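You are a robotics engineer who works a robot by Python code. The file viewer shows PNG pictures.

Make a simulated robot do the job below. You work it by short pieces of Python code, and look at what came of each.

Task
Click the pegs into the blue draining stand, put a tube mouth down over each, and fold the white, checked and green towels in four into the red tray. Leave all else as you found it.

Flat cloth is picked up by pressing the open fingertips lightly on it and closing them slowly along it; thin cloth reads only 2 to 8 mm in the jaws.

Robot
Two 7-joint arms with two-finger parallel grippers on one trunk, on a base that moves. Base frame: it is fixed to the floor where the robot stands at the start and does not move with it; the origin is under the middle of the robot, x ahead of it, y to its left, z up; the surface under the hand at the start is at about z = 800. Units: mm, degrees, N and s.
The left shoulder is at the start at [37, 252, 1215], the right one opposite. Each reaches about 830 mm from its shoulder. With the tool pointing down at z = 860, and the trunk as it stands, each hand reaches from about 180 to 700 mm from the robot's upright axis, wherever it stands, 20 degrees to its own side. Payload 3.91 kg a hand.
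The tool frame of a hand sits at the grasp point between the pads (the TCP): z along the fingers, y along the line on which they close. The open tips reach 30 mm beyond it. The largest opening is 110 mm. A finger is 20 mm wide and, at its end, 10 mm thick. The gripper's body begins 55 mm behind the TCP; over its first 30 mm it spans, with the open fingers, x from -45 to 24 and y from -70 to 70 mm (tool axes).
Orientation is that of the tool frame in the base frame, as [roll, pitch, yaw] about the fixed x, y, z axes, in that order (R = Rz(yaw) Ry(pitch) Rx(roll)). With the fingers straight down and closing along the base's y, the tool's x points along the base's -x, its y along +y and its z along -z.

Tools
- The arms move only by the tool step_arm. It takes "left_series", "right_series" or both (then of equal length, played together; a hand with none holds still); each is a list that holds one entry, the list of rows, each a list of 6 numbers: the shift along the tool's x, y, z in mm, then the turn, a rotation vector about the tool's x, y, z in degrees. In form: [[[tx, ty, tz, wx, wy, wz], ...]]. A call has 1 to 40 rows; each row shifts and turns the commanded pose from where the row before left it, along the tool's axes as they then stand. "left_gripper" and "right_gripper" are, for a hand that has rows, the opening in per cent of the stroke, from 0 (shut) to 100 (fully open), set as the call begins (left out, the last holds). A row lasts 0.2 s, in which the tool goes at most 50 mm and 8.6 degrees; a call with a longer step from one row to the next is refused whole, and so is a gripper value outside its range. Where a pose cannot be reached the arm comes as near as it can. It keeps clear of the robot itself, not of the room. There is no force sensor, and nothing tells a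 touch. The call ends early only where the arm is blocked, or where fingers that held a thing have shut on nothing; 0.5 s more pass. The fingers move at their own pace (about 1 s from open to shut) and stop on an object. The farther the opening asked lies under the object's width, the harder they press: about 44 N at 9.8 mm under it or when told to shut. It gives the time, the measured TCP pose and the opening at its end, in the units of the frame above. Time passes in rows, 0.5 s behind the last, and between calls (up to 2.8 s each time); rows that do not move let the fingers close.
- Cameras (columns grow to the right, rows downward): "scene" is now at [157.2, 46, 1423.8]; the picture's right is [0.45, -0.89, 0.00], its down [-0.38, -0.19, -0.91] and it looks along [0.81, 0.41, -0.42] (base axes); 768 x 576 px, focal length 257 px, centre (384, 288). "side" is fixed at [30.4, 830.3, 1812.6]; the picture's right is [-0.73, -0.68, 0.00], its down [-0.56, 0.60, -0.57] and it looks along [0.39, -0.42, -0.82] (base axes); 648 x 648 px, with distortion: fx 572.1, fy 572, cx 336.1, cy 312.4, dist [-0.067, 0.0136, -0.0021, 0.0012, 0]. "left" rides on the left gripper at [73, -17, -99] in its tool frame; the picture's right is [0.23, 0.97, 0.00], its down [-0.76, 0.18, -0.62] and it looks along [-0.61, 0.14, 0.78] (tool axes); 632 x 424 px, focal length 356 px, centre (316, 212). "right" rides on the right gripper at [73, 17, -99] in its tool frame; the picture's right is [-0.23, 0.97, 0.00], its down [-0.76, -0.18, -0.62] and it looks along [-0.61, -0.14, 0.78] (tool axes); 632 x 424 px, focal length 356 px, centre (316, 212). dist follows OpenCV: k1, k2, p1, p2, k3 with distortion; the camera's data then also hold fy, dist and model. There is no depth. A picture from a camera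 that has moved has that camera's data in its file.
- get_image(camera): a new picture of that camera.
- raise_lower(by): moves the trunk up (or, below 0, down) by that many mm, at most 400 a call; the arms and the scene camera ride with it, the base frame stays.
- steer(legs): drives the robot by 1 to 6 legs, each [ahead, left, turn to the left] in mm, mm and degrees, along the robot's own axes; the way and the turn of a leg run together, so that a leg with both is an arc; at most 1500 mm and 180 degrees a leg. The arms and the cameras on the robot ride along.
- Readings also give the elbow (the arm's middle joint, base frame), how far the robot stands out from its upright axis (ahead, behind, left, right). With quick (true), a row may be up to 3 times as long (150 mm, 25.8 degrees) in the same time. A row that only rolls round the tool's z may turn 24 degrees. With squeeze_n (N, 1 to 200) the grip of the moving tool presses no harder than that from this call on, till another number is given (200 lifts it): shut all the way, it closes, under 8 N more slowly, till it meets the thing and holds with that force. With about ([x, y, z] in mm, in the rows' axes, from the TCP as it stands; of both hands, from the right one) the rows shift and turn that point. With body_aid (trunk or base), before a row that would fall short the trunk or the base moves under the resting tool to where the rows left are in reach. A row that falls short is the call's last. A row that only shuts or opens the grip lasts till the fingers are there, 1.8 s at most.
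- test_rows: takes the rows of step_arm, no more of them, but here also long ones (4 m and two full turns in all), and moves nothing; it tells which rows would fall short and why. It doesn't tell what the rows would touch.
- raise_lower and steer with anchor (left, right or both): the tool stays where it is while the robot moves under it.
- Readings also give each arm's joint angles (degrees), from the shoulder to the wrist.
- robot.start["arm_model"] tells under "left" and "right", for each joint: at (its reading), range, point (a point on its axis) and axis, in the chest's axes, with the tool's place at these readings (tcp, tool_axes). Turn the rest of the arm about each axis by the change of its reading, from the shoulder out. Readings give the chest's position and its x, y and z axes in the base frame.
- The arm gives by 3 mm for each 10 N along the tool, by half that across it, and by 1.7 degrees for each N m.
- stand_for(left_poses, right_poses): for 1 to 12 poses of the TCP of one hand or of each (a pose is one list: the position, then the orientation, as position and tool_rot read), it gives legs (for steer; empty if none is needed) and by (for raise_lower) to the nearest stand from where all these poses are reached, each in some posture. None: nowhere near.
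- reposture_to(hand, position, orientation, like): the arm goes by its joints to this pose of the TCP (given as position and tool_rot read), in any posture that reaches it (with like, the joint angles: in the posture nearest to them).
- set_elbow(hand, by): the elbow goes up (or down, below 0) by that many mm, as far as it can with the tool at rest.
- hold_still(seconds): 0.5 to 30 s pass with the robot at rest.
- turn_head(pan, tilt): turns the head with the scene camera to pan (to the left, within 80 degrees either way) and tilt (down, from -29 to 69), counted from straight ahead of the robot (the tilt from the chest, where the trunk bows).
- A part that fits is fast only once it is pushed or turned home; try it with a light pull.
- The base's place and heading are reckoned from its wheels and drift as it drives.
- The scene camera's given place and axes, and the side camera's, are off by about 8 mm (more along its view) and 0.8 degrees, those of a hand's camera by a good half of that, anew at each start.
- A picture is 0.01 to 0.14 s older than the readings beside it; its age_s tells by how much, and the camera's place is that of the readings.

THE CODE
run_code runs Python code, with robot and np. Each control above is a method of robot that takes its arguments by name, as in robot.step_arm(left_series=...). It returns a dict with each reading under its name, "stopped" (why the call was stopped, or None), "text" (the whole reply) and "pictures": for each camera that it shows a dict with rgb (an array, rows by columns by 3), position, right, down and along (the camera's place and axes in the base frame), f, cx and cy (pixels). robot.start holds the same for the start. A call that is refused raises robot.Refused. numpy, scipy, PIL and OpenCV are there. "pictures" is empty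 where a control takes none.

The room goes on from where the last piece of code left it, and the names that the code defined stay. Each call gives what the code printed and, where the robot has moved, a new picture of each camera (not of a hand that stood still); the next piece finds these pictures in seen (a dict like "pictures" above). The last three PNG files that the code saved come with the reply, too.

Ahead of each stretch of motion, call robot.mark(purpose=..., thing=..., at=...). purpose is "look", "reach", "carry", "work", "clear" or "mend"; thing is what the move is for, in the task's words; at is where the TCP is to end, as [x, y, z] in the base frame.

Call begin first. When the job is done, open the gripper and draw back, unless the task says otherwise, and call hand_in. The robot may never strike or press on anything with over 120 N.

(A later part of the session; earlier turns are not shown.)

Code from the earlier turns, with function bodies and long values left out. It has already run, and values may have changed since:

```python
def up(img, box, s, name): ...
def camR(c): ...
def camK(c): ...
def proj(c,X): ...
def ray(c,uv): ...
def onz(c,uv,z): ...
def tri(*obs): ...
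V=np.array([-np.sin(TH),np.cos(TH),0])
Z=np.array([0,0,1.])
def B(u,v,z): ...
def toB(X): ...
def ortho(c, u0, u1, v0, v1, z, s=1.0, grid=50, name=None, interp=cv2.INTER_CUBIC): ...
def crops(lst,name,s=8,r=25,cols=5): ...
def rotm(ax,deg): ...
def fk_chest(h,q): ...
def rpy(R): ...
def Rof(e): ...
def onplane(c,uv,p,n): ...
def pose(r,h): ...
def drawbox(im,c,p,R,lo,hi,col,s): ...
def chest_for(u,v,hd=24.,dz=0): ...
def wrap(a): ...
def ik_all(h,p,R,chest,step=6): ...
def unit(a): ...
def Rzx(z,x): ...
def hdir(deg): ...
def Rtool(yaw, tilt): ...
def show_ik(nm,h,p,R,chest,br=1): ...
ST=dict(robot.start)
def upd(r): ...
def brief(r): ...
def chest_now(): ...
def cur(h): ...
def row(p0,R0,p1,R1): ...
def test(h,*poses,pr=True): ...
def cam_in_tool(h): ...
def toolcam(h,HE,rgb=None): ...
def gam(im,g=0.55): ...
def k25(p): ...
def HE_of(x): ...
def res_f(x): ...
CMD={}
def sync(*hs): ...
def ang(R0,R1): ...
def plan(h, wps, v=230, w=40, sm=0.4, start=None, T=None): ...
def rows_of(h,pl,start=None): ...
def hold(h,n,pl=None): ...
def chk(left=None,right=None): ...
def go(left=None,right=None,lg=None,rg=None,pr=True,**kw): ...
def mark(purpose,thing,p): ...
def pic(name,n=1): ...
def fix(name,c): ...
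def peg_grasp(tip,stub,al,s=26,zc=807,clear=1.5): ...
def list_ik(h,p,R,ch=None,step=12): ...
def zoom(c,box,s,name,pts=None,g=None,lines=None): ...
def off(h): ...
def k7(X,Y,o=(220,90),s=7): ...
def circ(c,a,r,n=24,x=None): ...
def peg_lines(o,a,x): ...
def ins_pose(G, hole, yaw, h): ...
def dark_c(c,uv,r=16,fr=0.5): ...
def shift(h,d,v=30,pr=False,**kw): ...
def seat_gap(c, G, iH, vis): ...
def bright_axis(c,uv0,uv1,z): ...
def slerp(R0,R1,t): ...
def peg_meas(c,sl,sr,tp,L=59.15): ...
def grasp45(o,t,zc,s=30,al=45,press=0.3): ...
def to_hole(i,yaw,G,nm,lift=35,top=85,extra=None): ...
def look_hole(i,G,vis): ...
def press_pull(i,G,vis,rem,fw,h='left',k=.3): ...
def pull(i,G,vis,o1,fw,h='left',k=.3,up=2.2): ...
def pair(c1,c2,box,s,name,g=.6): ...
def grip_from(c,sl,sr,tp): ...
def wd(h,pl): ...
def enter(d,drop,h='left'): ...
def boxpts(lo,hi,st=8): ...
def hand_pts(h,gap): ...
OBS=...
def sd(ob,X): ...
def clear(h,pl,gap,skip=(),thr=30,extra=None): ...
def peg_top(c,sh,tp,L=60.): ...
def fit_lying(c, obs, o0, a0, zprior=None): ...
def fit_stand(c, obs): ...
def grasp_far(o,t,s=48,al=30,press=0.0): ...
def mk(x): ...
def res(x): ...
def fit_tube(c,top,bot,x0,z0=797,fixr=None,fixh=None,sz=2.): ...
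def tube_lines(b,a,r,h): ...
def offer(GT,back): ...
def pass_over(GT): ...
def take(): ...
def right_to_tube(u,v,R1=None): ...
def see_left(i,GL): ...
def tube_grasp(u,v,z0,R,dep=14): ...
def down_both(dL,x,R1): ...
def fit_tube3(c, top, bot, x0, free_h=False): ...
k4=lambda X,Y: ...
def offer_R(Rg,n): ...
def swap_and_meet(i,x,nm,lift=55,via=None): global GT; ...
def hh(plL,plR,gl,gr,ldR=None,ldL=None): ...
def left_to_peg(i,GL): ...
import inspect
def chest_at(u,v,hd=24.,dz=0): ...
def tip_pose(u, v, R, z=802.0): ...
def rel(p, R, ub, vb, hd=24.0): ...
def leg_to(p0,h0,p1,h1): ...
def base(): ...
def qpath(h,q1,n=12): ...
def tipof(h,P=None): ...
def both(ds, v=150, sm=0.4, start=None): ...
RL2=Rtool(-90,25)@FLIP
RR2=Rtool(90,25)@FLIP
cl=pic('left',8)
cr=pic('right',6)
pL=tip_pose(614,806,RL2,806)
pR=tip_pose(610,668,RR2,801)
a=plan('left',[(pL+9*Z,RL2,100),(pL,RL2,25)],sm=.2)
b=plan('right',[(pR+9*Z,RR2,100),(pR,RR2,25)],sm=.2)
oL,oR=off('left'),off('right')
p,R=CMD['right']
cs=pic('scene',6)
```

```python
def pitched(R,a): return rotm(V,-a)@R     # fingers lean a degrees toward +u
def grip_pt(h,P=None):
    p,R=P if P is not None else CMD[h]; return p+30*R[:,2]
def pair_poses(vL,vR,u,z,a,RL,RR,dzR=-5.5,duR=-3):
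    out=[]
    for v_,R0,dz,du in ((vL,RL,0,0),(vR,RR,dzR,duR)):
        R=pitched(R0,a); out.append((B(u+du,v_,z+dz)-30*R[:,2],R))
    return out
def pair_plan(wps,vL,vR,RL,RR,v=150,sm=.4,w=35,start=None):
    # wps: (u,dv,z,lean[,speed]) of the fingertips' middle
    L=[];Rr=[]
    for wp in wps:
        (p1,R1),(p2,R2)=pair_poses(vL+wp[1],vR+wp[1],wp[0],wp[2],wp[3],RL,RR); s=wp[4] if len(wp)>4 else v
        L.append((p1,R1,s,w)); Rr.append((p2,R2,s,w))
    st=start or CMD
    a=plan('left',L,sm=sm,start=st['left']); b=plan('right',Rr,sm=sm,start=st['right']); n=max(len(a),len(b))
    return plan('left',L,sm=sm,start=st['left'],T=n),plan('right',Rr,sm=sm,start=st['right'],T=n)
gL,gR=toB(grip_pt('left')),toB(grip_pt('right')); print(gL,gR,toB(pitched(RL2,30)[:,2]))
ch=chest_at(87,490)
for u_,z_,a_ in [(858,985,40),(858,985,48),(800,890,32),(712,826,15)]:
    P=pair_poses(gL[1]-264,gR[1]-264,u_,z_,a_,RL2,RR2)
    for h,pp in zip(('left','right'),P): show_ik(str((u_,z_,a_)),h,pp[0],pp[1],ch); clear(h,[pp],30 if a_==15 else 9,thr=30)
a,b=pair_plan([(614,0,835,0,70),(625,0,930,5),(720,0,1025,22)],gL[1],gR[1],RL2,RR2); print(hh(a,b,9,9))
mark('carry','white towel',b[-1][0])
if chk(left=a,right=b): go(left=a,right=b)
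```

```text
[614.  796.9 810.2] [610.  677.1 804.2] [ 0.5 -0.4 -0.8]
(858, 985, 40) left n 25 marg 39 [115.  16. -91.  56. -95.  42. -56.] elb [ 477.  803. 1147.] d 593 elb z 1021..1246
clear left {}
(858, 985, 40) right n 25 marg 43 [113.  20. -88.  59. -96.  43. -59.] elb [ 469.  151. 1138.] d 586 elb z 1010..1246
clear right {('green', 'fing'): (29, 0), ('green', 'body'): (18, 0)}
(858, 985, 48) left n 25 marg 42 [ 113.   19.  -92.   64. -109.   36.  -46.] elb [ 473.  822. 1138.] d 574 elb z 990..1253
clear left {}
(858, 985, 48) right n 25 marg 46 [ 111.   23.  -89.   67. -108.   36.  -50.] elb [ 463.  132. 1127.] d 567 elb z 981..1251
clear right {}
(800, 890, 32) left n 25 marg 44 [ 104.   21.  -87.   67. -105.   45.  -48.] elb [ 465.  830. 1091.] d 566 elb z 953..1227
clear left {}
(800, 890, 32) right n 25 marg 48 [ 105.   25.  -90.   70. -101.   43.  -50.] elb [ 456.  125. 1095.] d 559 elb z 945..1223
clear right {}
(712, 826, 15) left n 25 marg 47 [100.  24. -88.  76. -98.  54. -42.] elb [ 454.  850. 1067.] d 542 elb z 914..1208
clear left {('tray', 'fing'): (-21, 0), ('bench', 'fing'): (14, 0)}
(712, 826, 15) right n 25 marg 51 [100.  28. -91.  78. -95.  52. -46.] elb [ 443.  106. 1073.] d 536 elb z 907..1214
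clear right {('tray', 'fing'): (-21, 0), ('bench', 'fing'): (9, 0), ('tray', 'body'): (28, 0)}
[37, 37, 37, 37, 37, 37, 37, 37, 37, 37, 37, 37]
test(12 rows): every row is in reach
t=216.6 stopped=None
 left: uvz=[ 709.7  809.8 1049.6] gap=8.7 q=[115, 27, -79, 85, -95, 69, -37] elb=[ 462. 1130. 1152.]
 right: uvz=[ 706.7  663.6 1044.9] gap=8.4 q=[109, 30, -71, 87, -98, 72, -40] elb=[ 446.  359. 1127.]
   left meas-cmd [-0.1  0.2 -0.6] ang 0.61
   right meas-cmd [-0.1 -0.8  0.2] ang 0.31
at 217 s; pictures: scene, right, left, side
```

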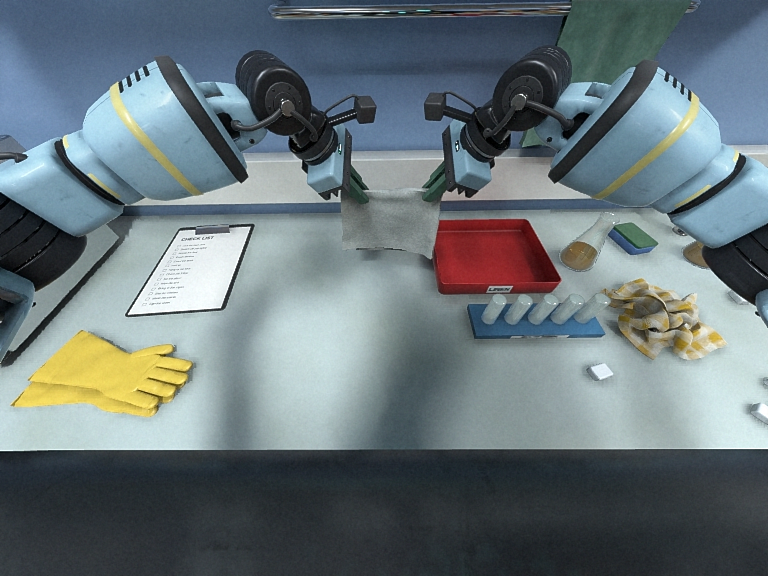

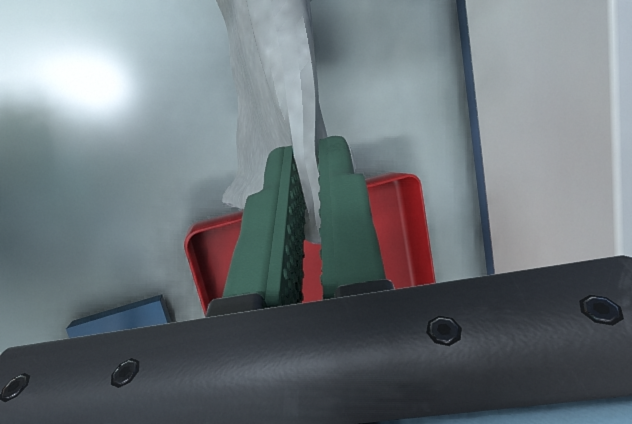

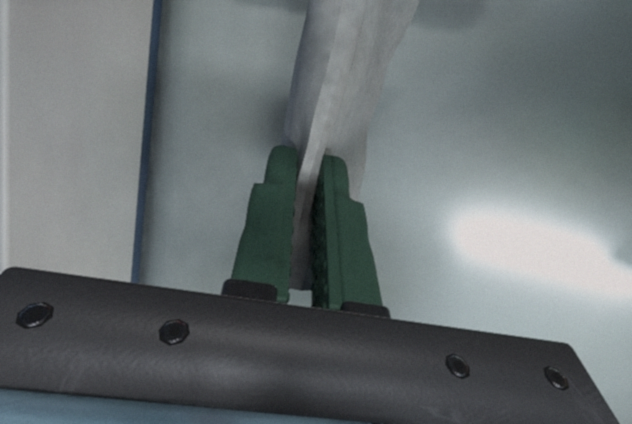

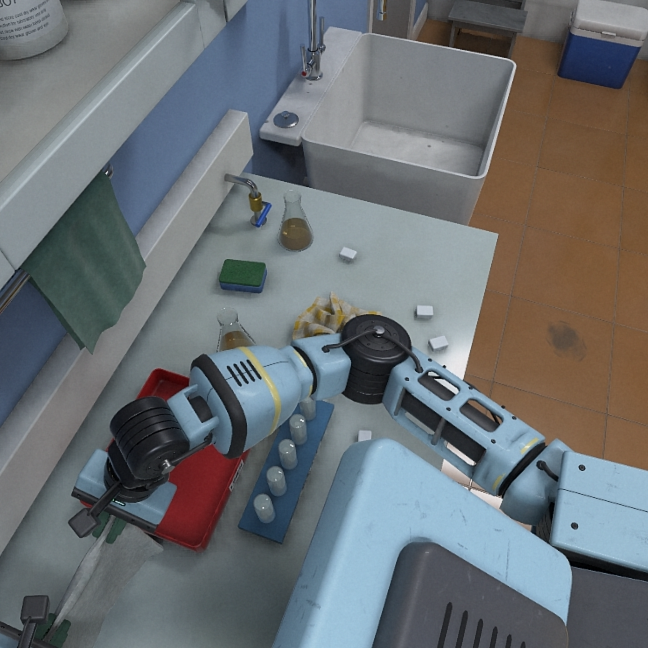

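```python
p0,h0=base(); mark('carry','white towel',CMD['right'][0]-264*V)
def drive(u,v,hd=24.):
    p0,h0=base(); r=upd(robot.steer(legs=[leg_to(p0,h0,B(u,v,0),hd)])); p1,h1=base(); M=rotm(Z,h1-h0)
    print(r['stopped'],toB(p1),h1); sync(); brief(r); return r
drive(87,490)
cs=pic('scene',4); ortho(cs,600,950,280,700,842,2,name='a.png'); cd=pic('side',3); ortho(cd,600,950,280,700,842,2,name='b.png'); pass
```

```text
None [ 87.1 489.1   0. ] 23.6
t=220.6 stopped=None
 left: uvz=[ 708.2  554.7 1049.1] gap=8.7 q=[115, 28, -79, 85, -96, 68, -37] elb=[ 456.  873. 1152.]
 right: uvz=[ 706.8  408.5 1044.5] gap=8.4 q=[109, 30, -71, 87, -99, 72, -40] elb=[ 448.   99. 1126.]
at 221 s; pictures: scene, right, left, side, a.png, b.png
```

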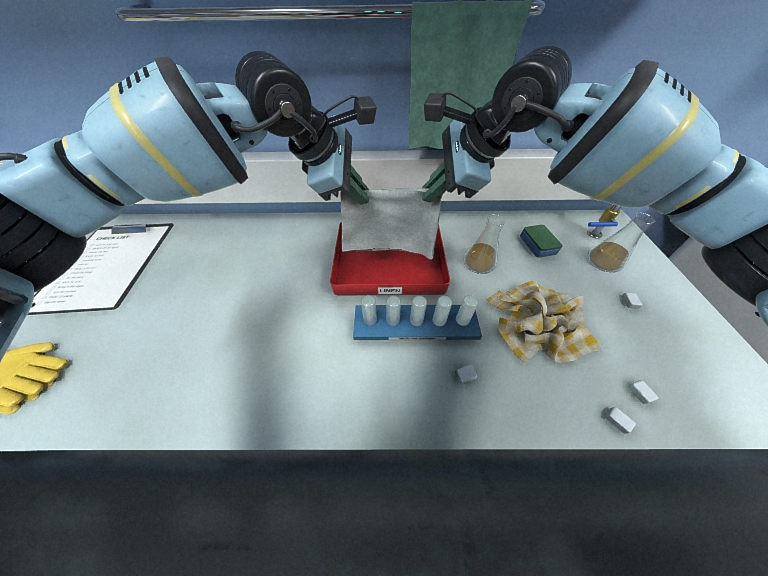

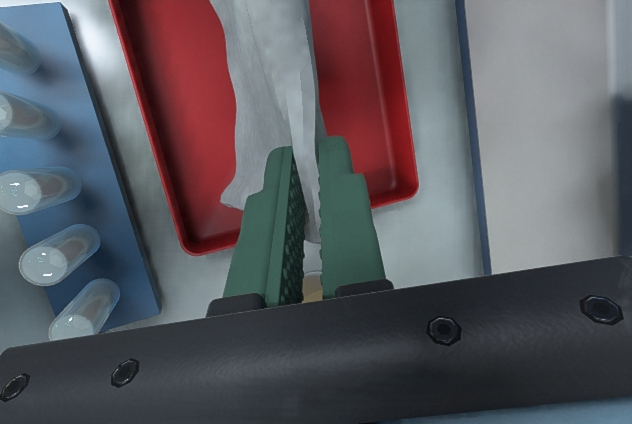

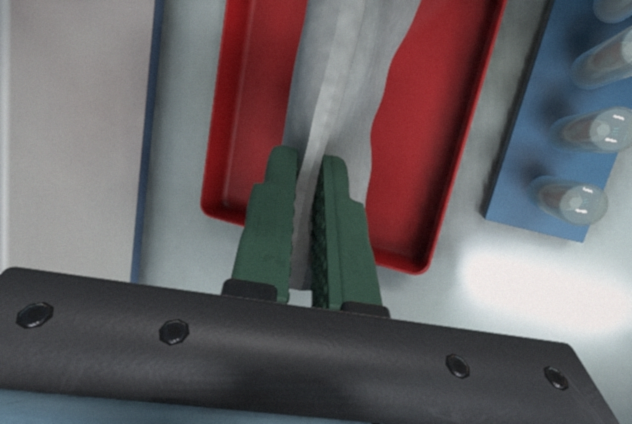

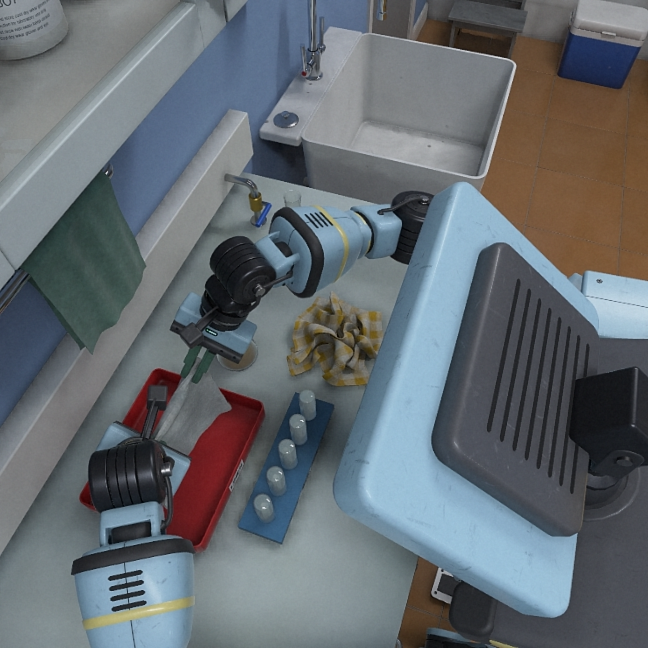

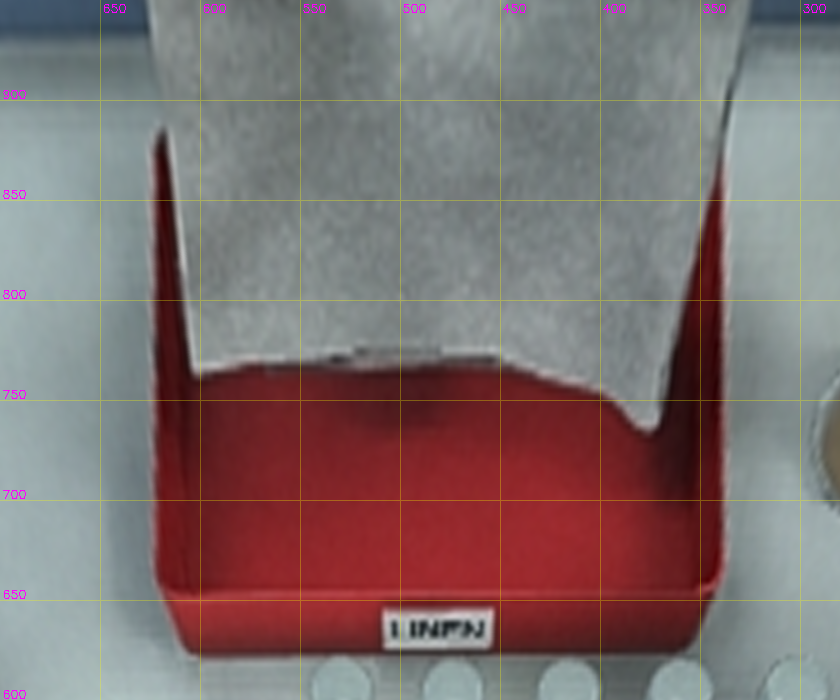

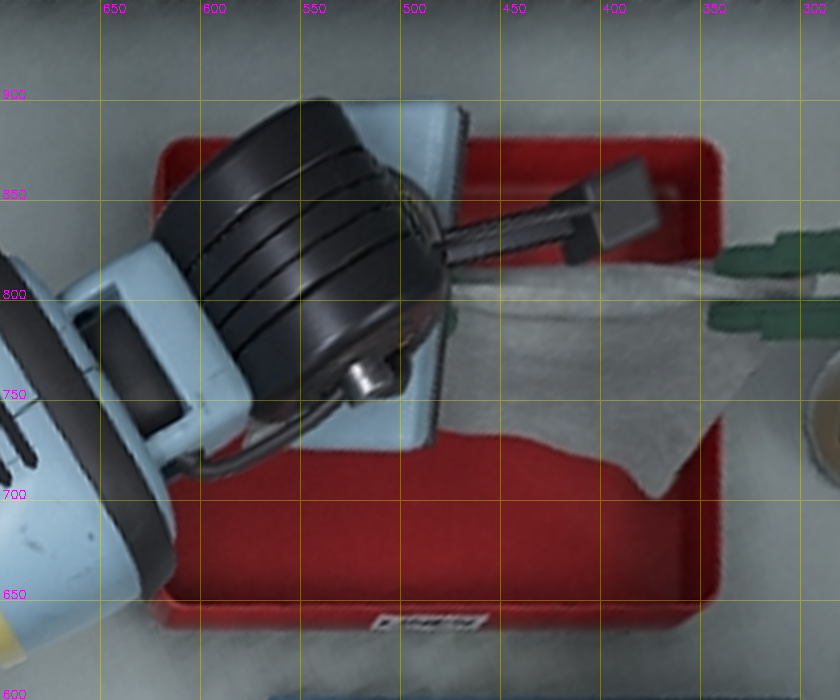

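```python
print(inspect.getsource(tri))
cr=pic('right',3); cl=pic('left',4)
zoom(cr,(170,0,430,270),3.5,'a.png',g=.8); zoom(cl,(190,0,520,290),3,'b.png',g=.8); zoom(cd,(140,350,280,470),6,'c.png',g=.8)
for q in [(186,250),(416,198)]: print('R',toB(onz(cr,q,837)))
for q in [(204,214),(424,274)]: print('L',toB(onz(cl,q,842)))
print(tri([cr,cd,cs],[(222,203),(231,408),(430,259)]))
```

```text
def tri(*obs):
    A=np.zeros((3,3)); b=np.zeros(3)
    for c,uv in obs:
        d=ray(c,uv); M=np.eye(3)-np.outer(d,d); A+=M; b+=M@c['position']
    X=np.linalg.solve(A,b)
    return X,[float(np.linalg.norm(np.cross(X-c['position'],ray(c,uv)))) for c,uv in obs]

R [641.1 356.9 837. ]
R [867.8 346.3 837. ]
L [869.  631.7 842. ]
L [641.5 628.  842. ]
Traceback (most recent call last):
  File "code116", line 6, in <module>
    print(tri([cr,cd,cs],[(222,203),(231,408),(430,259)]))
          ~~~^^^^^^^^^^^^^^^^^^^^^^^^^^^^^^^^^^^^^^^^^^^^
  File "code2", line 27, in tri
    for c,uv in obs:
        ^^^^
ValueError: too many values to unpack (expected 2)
at 221 s; pictures: a.png, b.png, c.png
```

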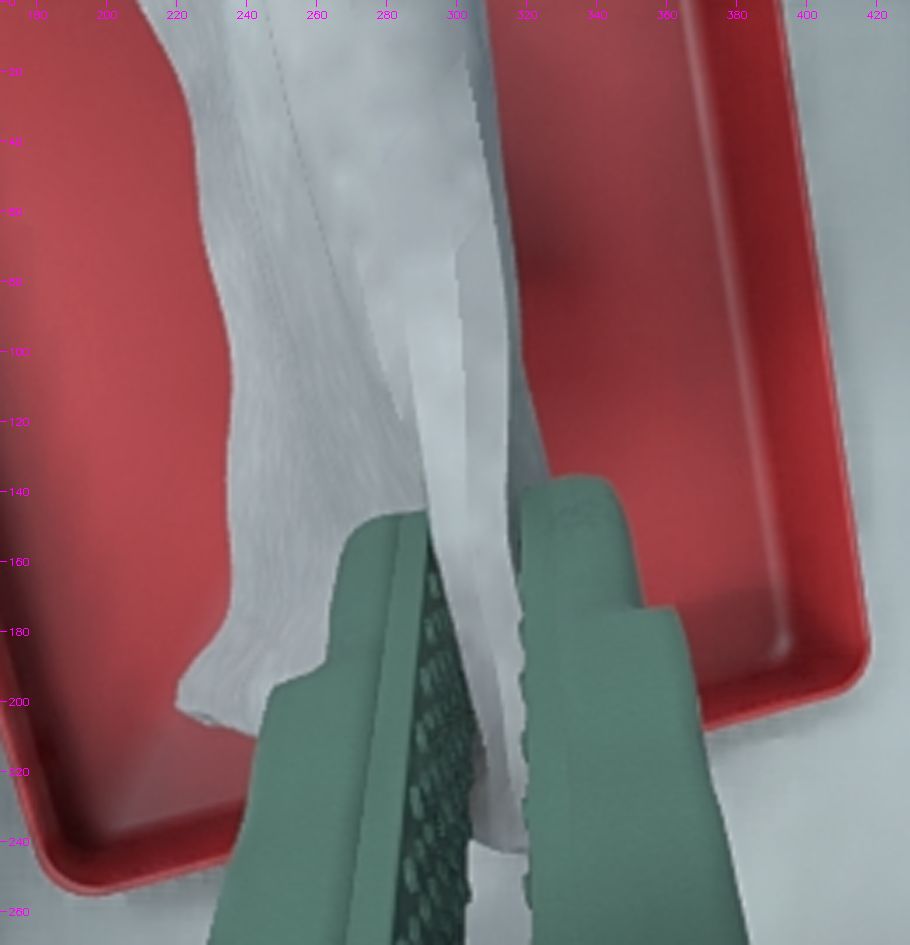

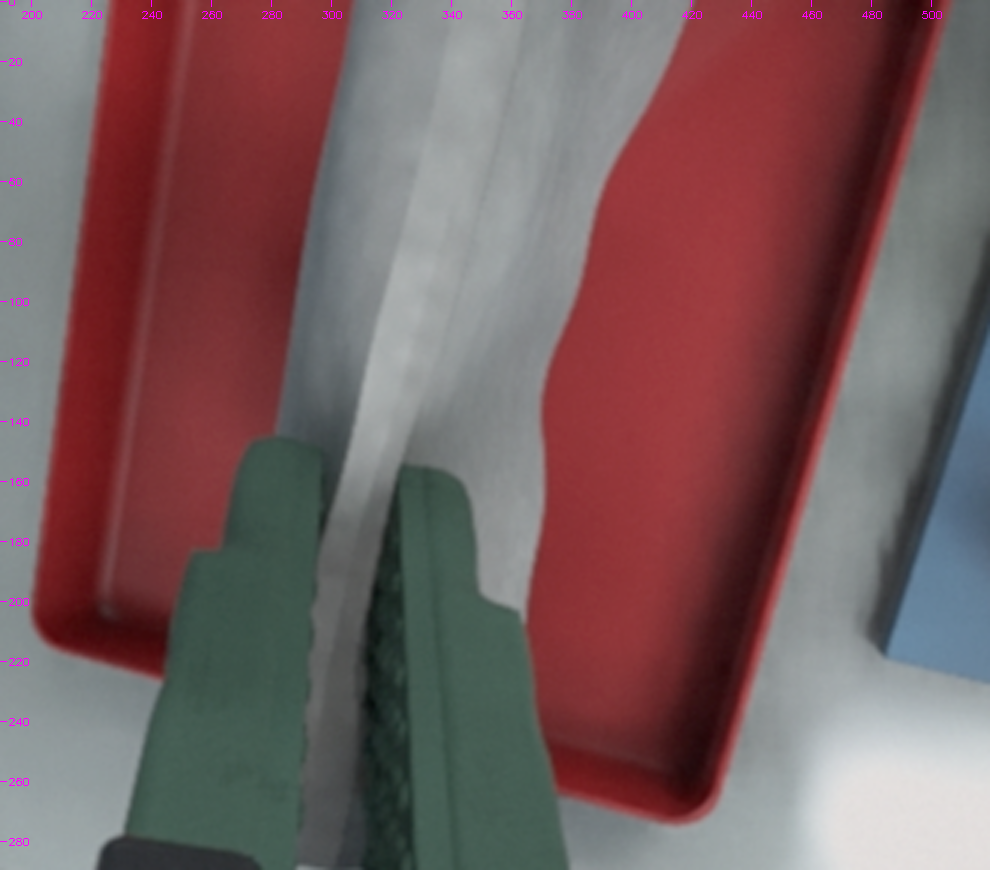

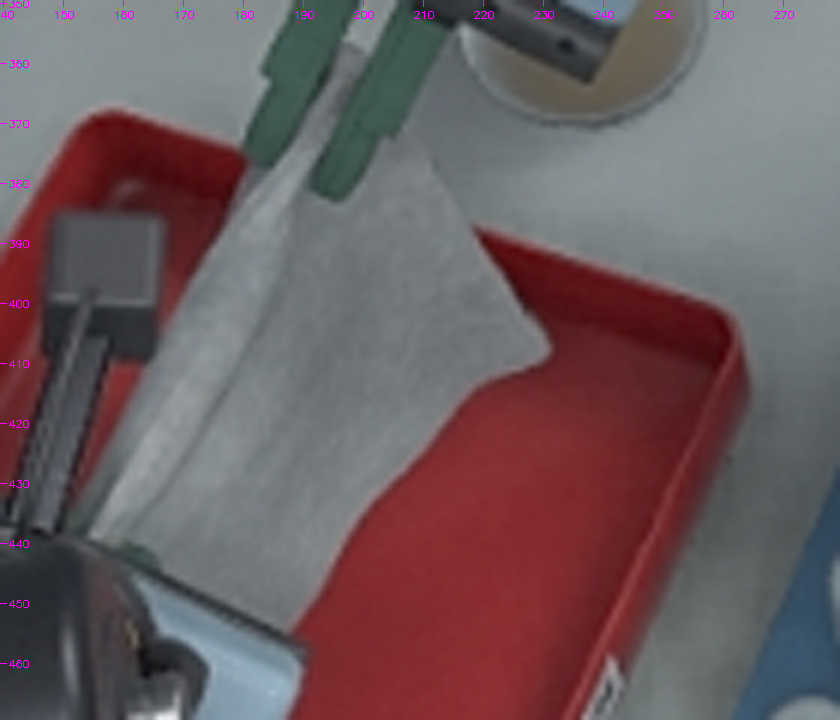

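```python
X,e=tri((cr,(222,203)),(cd,(231,408))); print(toB(X),e)
X,e=tri((cr,(222,203)),(cs,(431,259))); print(toB(X),e)
X,e=tri((cs,(343,250)),(cd,(185,476))); print(toB(X),e)
print(toB(grip_pt('left',cur('left'))),toB(grip_pt('right',cur('right'))))
ortho(cr,620,900,320,660,837,2,name='a.png'); ortho(cl,620,900,320,660,842,2,name='b.png'); zoom(cs,(330,175,455,270),7,'c.png'); pass
```

```text
[679.5 397.1 906.2] [1.3420029263695177, 1.3420029263696596]
[679.8 393.  897.6] [4.0511872858044695, 4.051187285804284]
[667.8 561.  954.3] [20.37002610864831, 20.37002610864838]
[ 718.3  542.1 1023.9] [ 716.9  421.4 1019.3]
at 221 s; pictures: a.png, b.png, c.png
```

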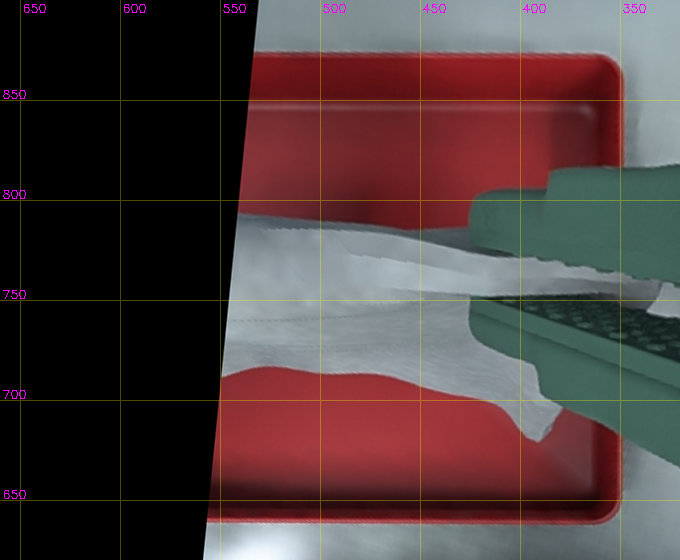

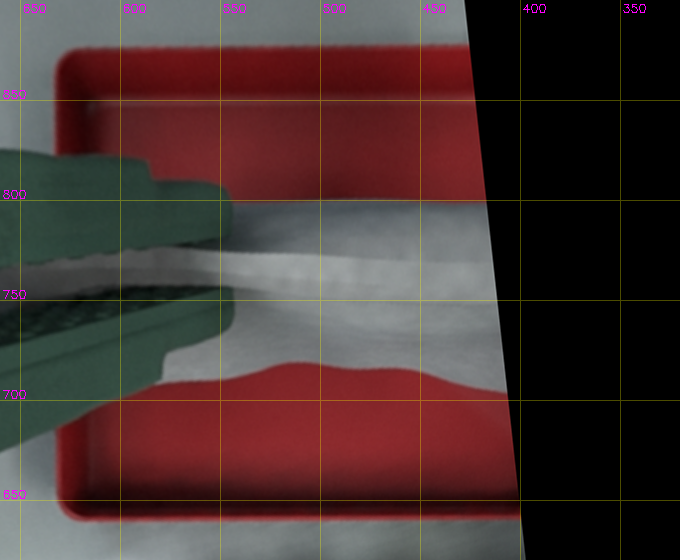

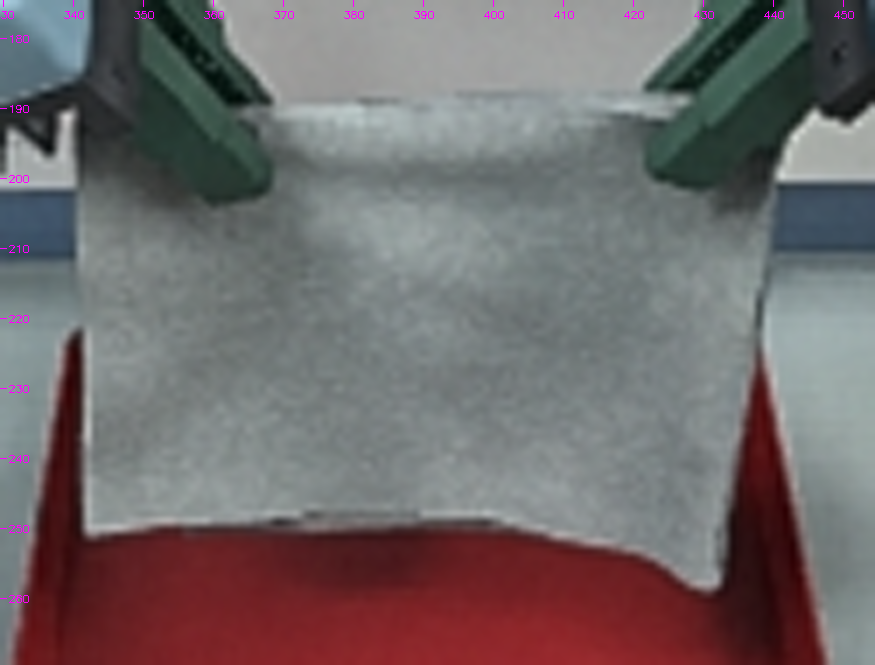

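```python
gL,gR=toB(grip_pt('left')),toB(grip_pt('right')); print(gL,gR)
wps1=[(830,-3,990,45),(840,-3,952,45,90)]
wps2=[(826,-3,932,43,80),(776,-3,890,32,100),(716,-3,838,20,100),(698,-3,827,17,60)]
a,b=pair_plan(wps1+wps2,gL[1],gR[1],RL2,RR2,v=130)
clear('left',a,9,skip=('tray',),thr=30); clear('right',b,9,skip=('tray',),thr=30); print(hh(a,b,9,9))
mark('carry','white towel',b[-1][0])
if chk(left=a,right=b): go(left=a,right=b)
cs=pic('scene',6); zoom(cs,(320,200,465,310),6,'a.png'); pass
```

```text
[ 718.3  542.1 1023.9] [ 716.9  421.4 1019.3]
clear left {('bench', 'fing'): (18, 18)}
clear right {('bench', 'fing'): (12, 18)}
[38, 38, 38, 38, 37, 37, 37, 37, 37, 37, 37, 37, 37, 37, 37, 37, 37, 37, 37]
test(19 rows): every row is in reach
t=225.8 stopped=None
 left: uvz=[689.4 550.8 853.3] gap=8.7 q=[97, 26, -86, 82, -104, 54, -38] elb=[ 444.  867. 1057.]
 right: uvz=[686.6 405.4 847.9] gap=8.4 q=[91, 30, -77, 84, -107, 59, -43] elb=[ 426.  101. 1032.]
   left meas-cmd [-0.6 -1.   0.3] ang 0.29
   right meas-cmd [-0.4 -0.3  0.4] ang 0.16
at 226 s; pictures: scene, right, left, side, a.png
```

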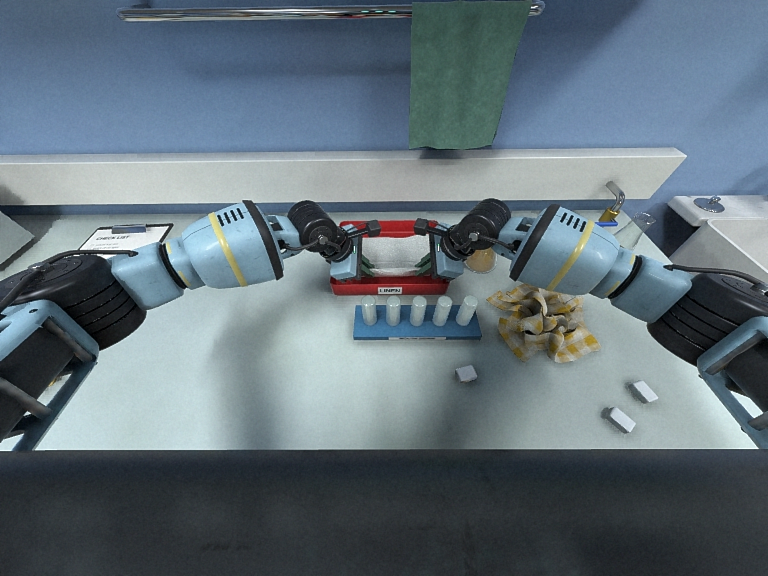

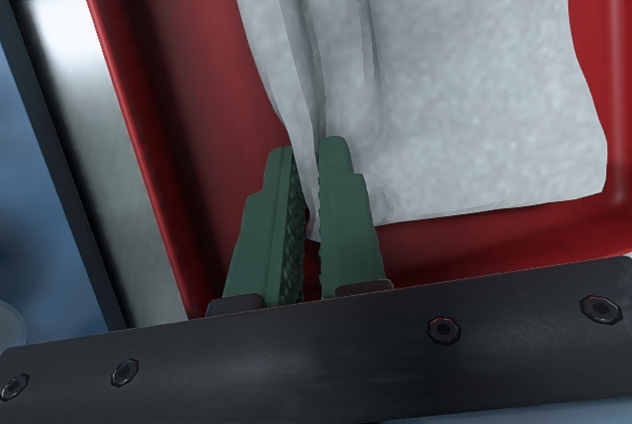

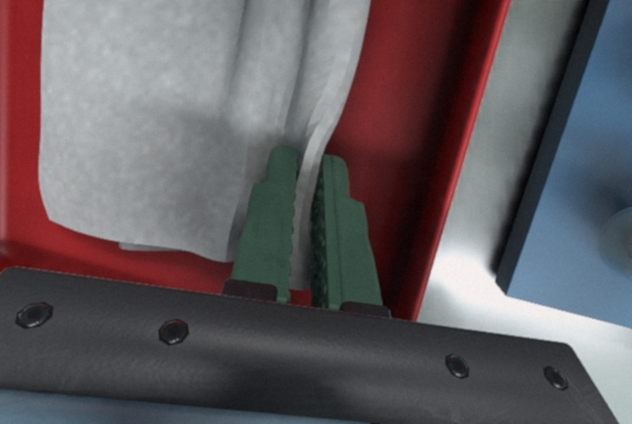

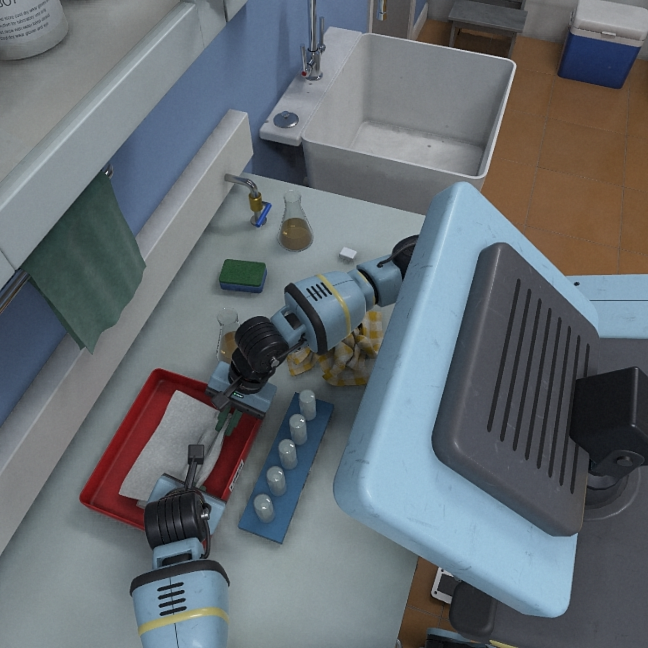

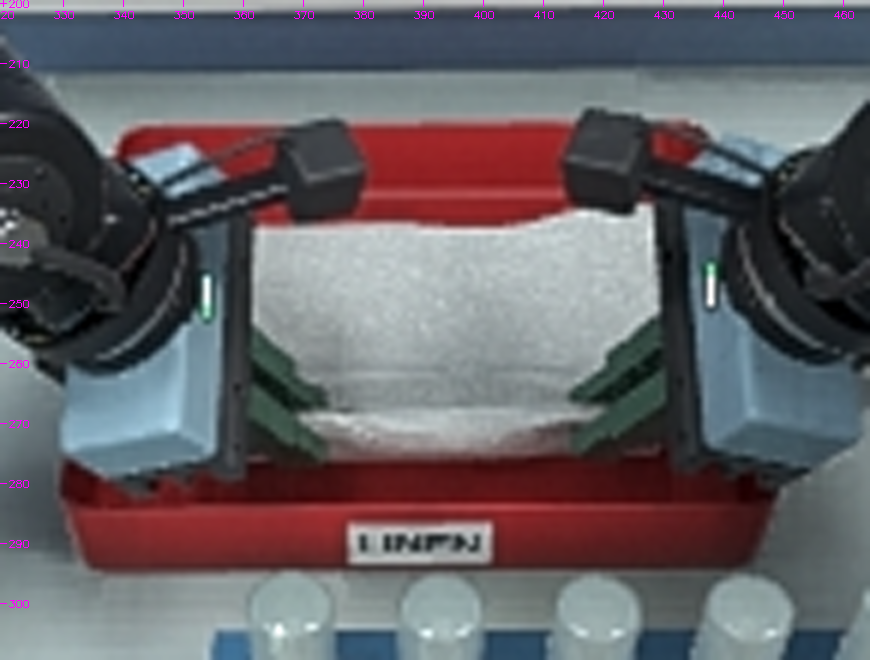

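```python
cl=pic('left',6); cr=pic('right',3); cd=pic('side',4)
ortho(cl,640,880,420,640,812,4,name='a.png',grid=20); ortho(cr,640,880,340,560,810,4,name='b.png',grid=20); zoom(cd,(100,375,250,520),6,'c.png'); pass
```

```text
at 226 s; pictures: a.png, b.png, c.png
```

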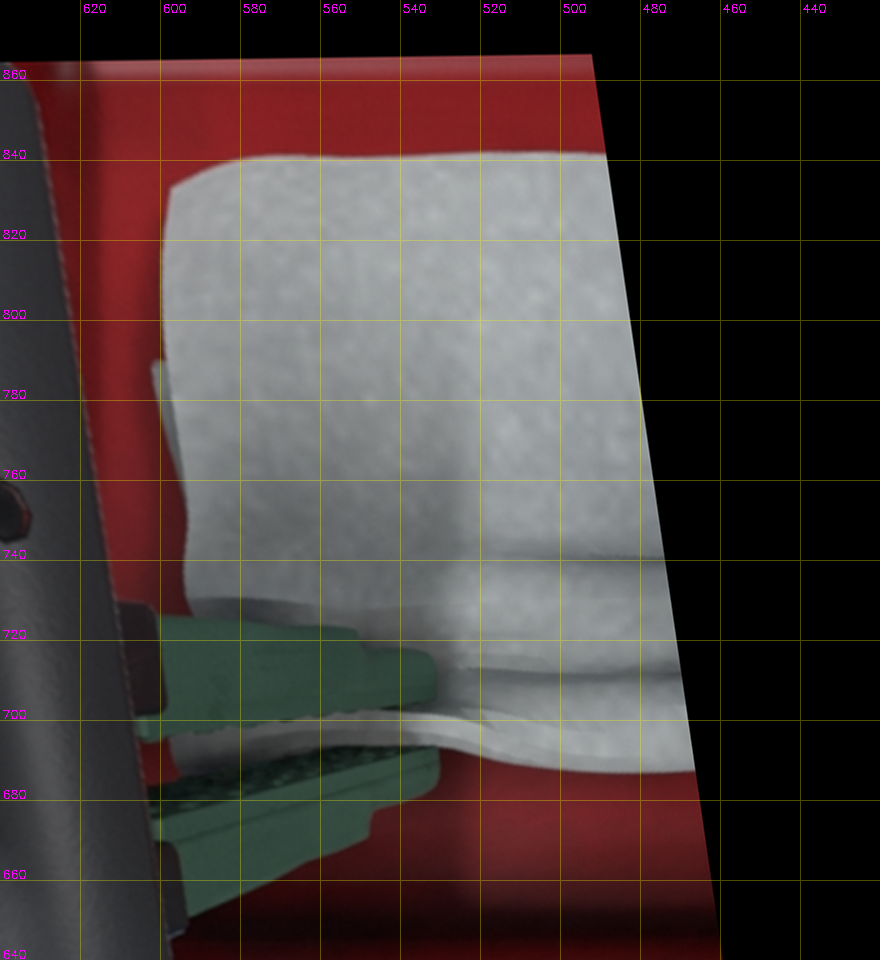

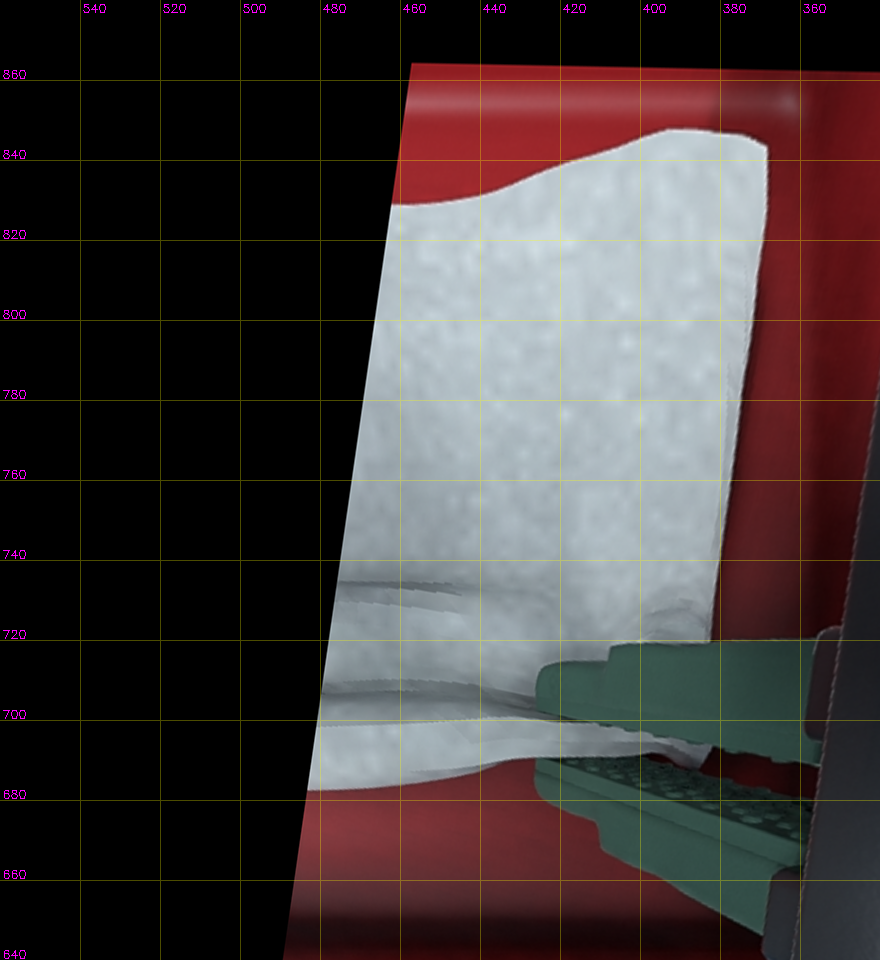

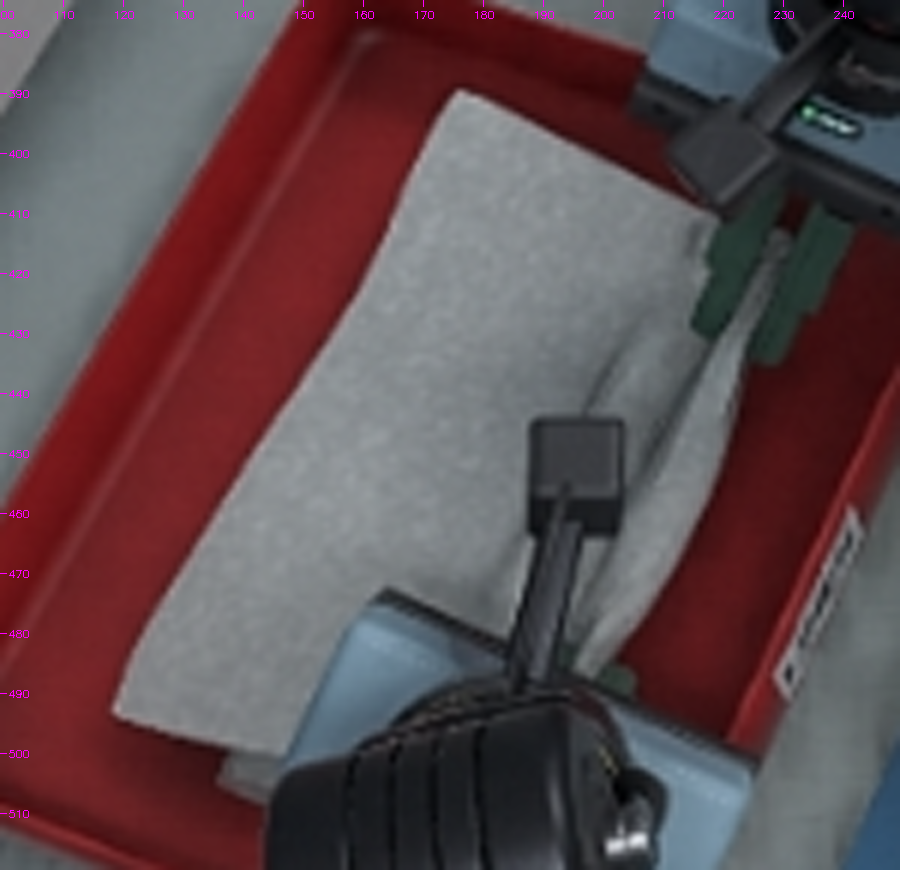

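```python
for k in ['green','trunk','wall','tray','rail']:
    t,lo,hi=OBS[k]; OBS[k]=(t,(lo[0]-6,lo[1],lo[2]),(hi[0]-6,hi[1],hi[2]))
OBS['tray']=('box',(640,349,800),(876,632,842))
gL,gR=toB(grip_pt('left')),toB(grip_pt('right')); print(gL,gR)
wA=[(735,2,880,24),(800,4,972,42),(893,4,978,58),(896,4,945,58,70)]
wB=[(850,4,930,52,90),(790,4,890,38,100),(722,4,840,24,100),(700,4,827,20,60)]
a,b=pair_plan(wA+wB,gL[1],gR[1],RL2,RR2,v=140)
clear('left',a,9,skip=('tray',),thr=30); clear('right',b,9,skip=('tray',),thr=30); print(wd('left',a).max(),wd('right',b).max()); ok=chk(left=a,right=b)
clear('left',a[-1:],32,skip=('tray',),thr=40); clear('right',b[-1:],32,skip=('tray',),thr=40)
```

```text
[698.  539.1 827. ] [695.  418.4 821.5]
clear left {('bench', 'fing'): (17, 25), ('trunk', 'fing'): (20, 11)}
clear right {('bench', 'fing'): (12, 25), ('green', 'fing'): (27, 10), ('green', 'body'): (3, 11), ('trunk', 'fing'): (23, 11), ('peg1', 'body'): (27, 25), ('peg0', 'body'): (28, 25)}
595.0 590.0
test(26 rows): every row is in reach
clear left {('bench', 'fing'): (13, 0)}
clear right {('bench', 'fing'): (8, 0), ('peg0', 'body'): (28, 0), ('peg1', 'body'): (27, 0), ('peg2', 'body'): (37, 0)}
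at 226 s; pictures: scene, side
```

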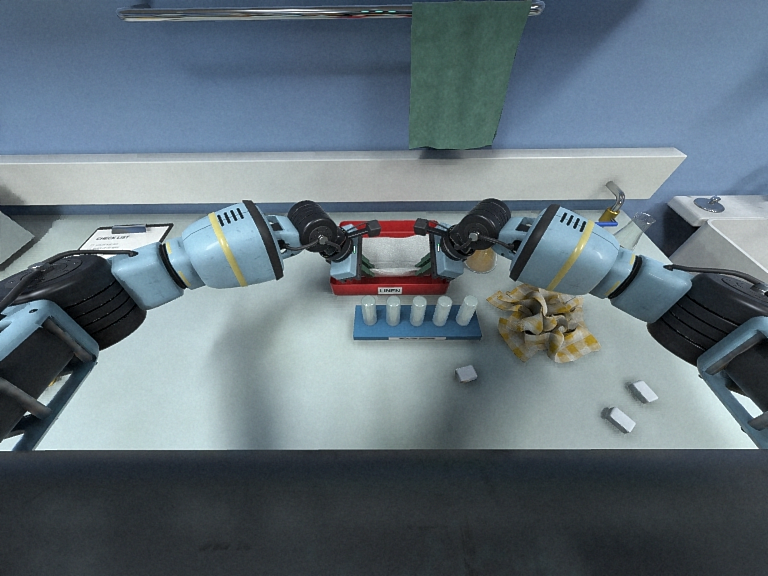

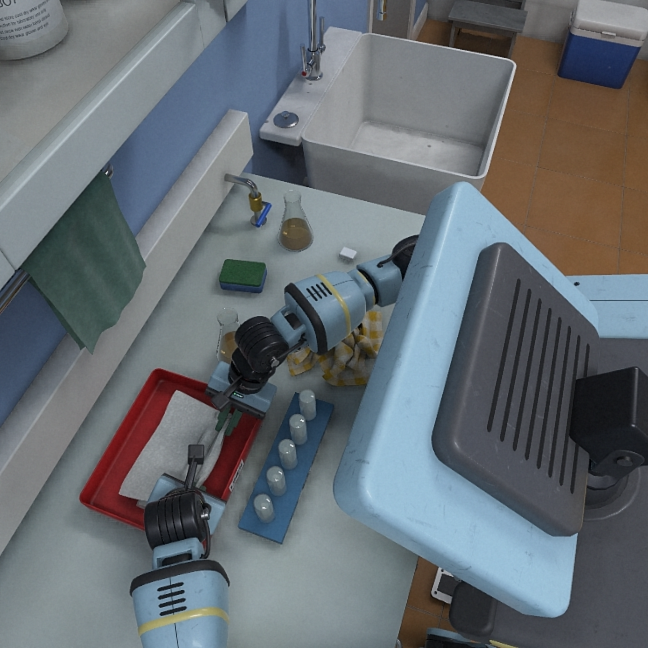

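```python
wA=[(735,2,880,26),(800,4,972,48),(890,4,978,66),(893,4,948,66,70)]
a,b=pair_plan(wA,gL[1],gR[1],RL2,RR2,v=140)
clear('left',a,9,skip=('tray',),thr=30); clear('right',b,9,skip=('tray',),thr=30)
mark('mend','white towel',b[-1][0])
if chk(left=a,right=b): go(left=a,right=b)
cd=pic('side',4); zoom(cd,(50,340,250,540),4.5,'c.png',g=.8); cs=pic('scene',6); zoom(cs,(320,160,465,300),6,'a.png'); pass
```

```text
clear left {('bench', 'fing'): (24, 0), ('trunk', 'fing'): (23, 13)}
clear right {('bench', 'fing'): (18, 0), ('green', 'body'): (17, 11), ('trunk', 'fing'): (26, 13)}
test(14 rows): every row is in reach
t=229.2 stopped=None
 left: uvz=[867.6 555.1 959.3] gap=7.4 q=[99, 17, -81, 59, -144, 22, -38] elb=[ 462.  817. 1063.]
 right: uvz=[865.  409.  953.6] gap=7.8 q=[95, 20, -74, 61, -140, 23, -48] elb=[ 452.  158. 1044.]
   left meas-cmd [-0.6 -0.6  0.2] ang 0.12
   right meas-cmd [-0.1 -0.7  0. ] ang 0.25
at 229 s; pictures: scene, right, left, side, c.png, a.png
```

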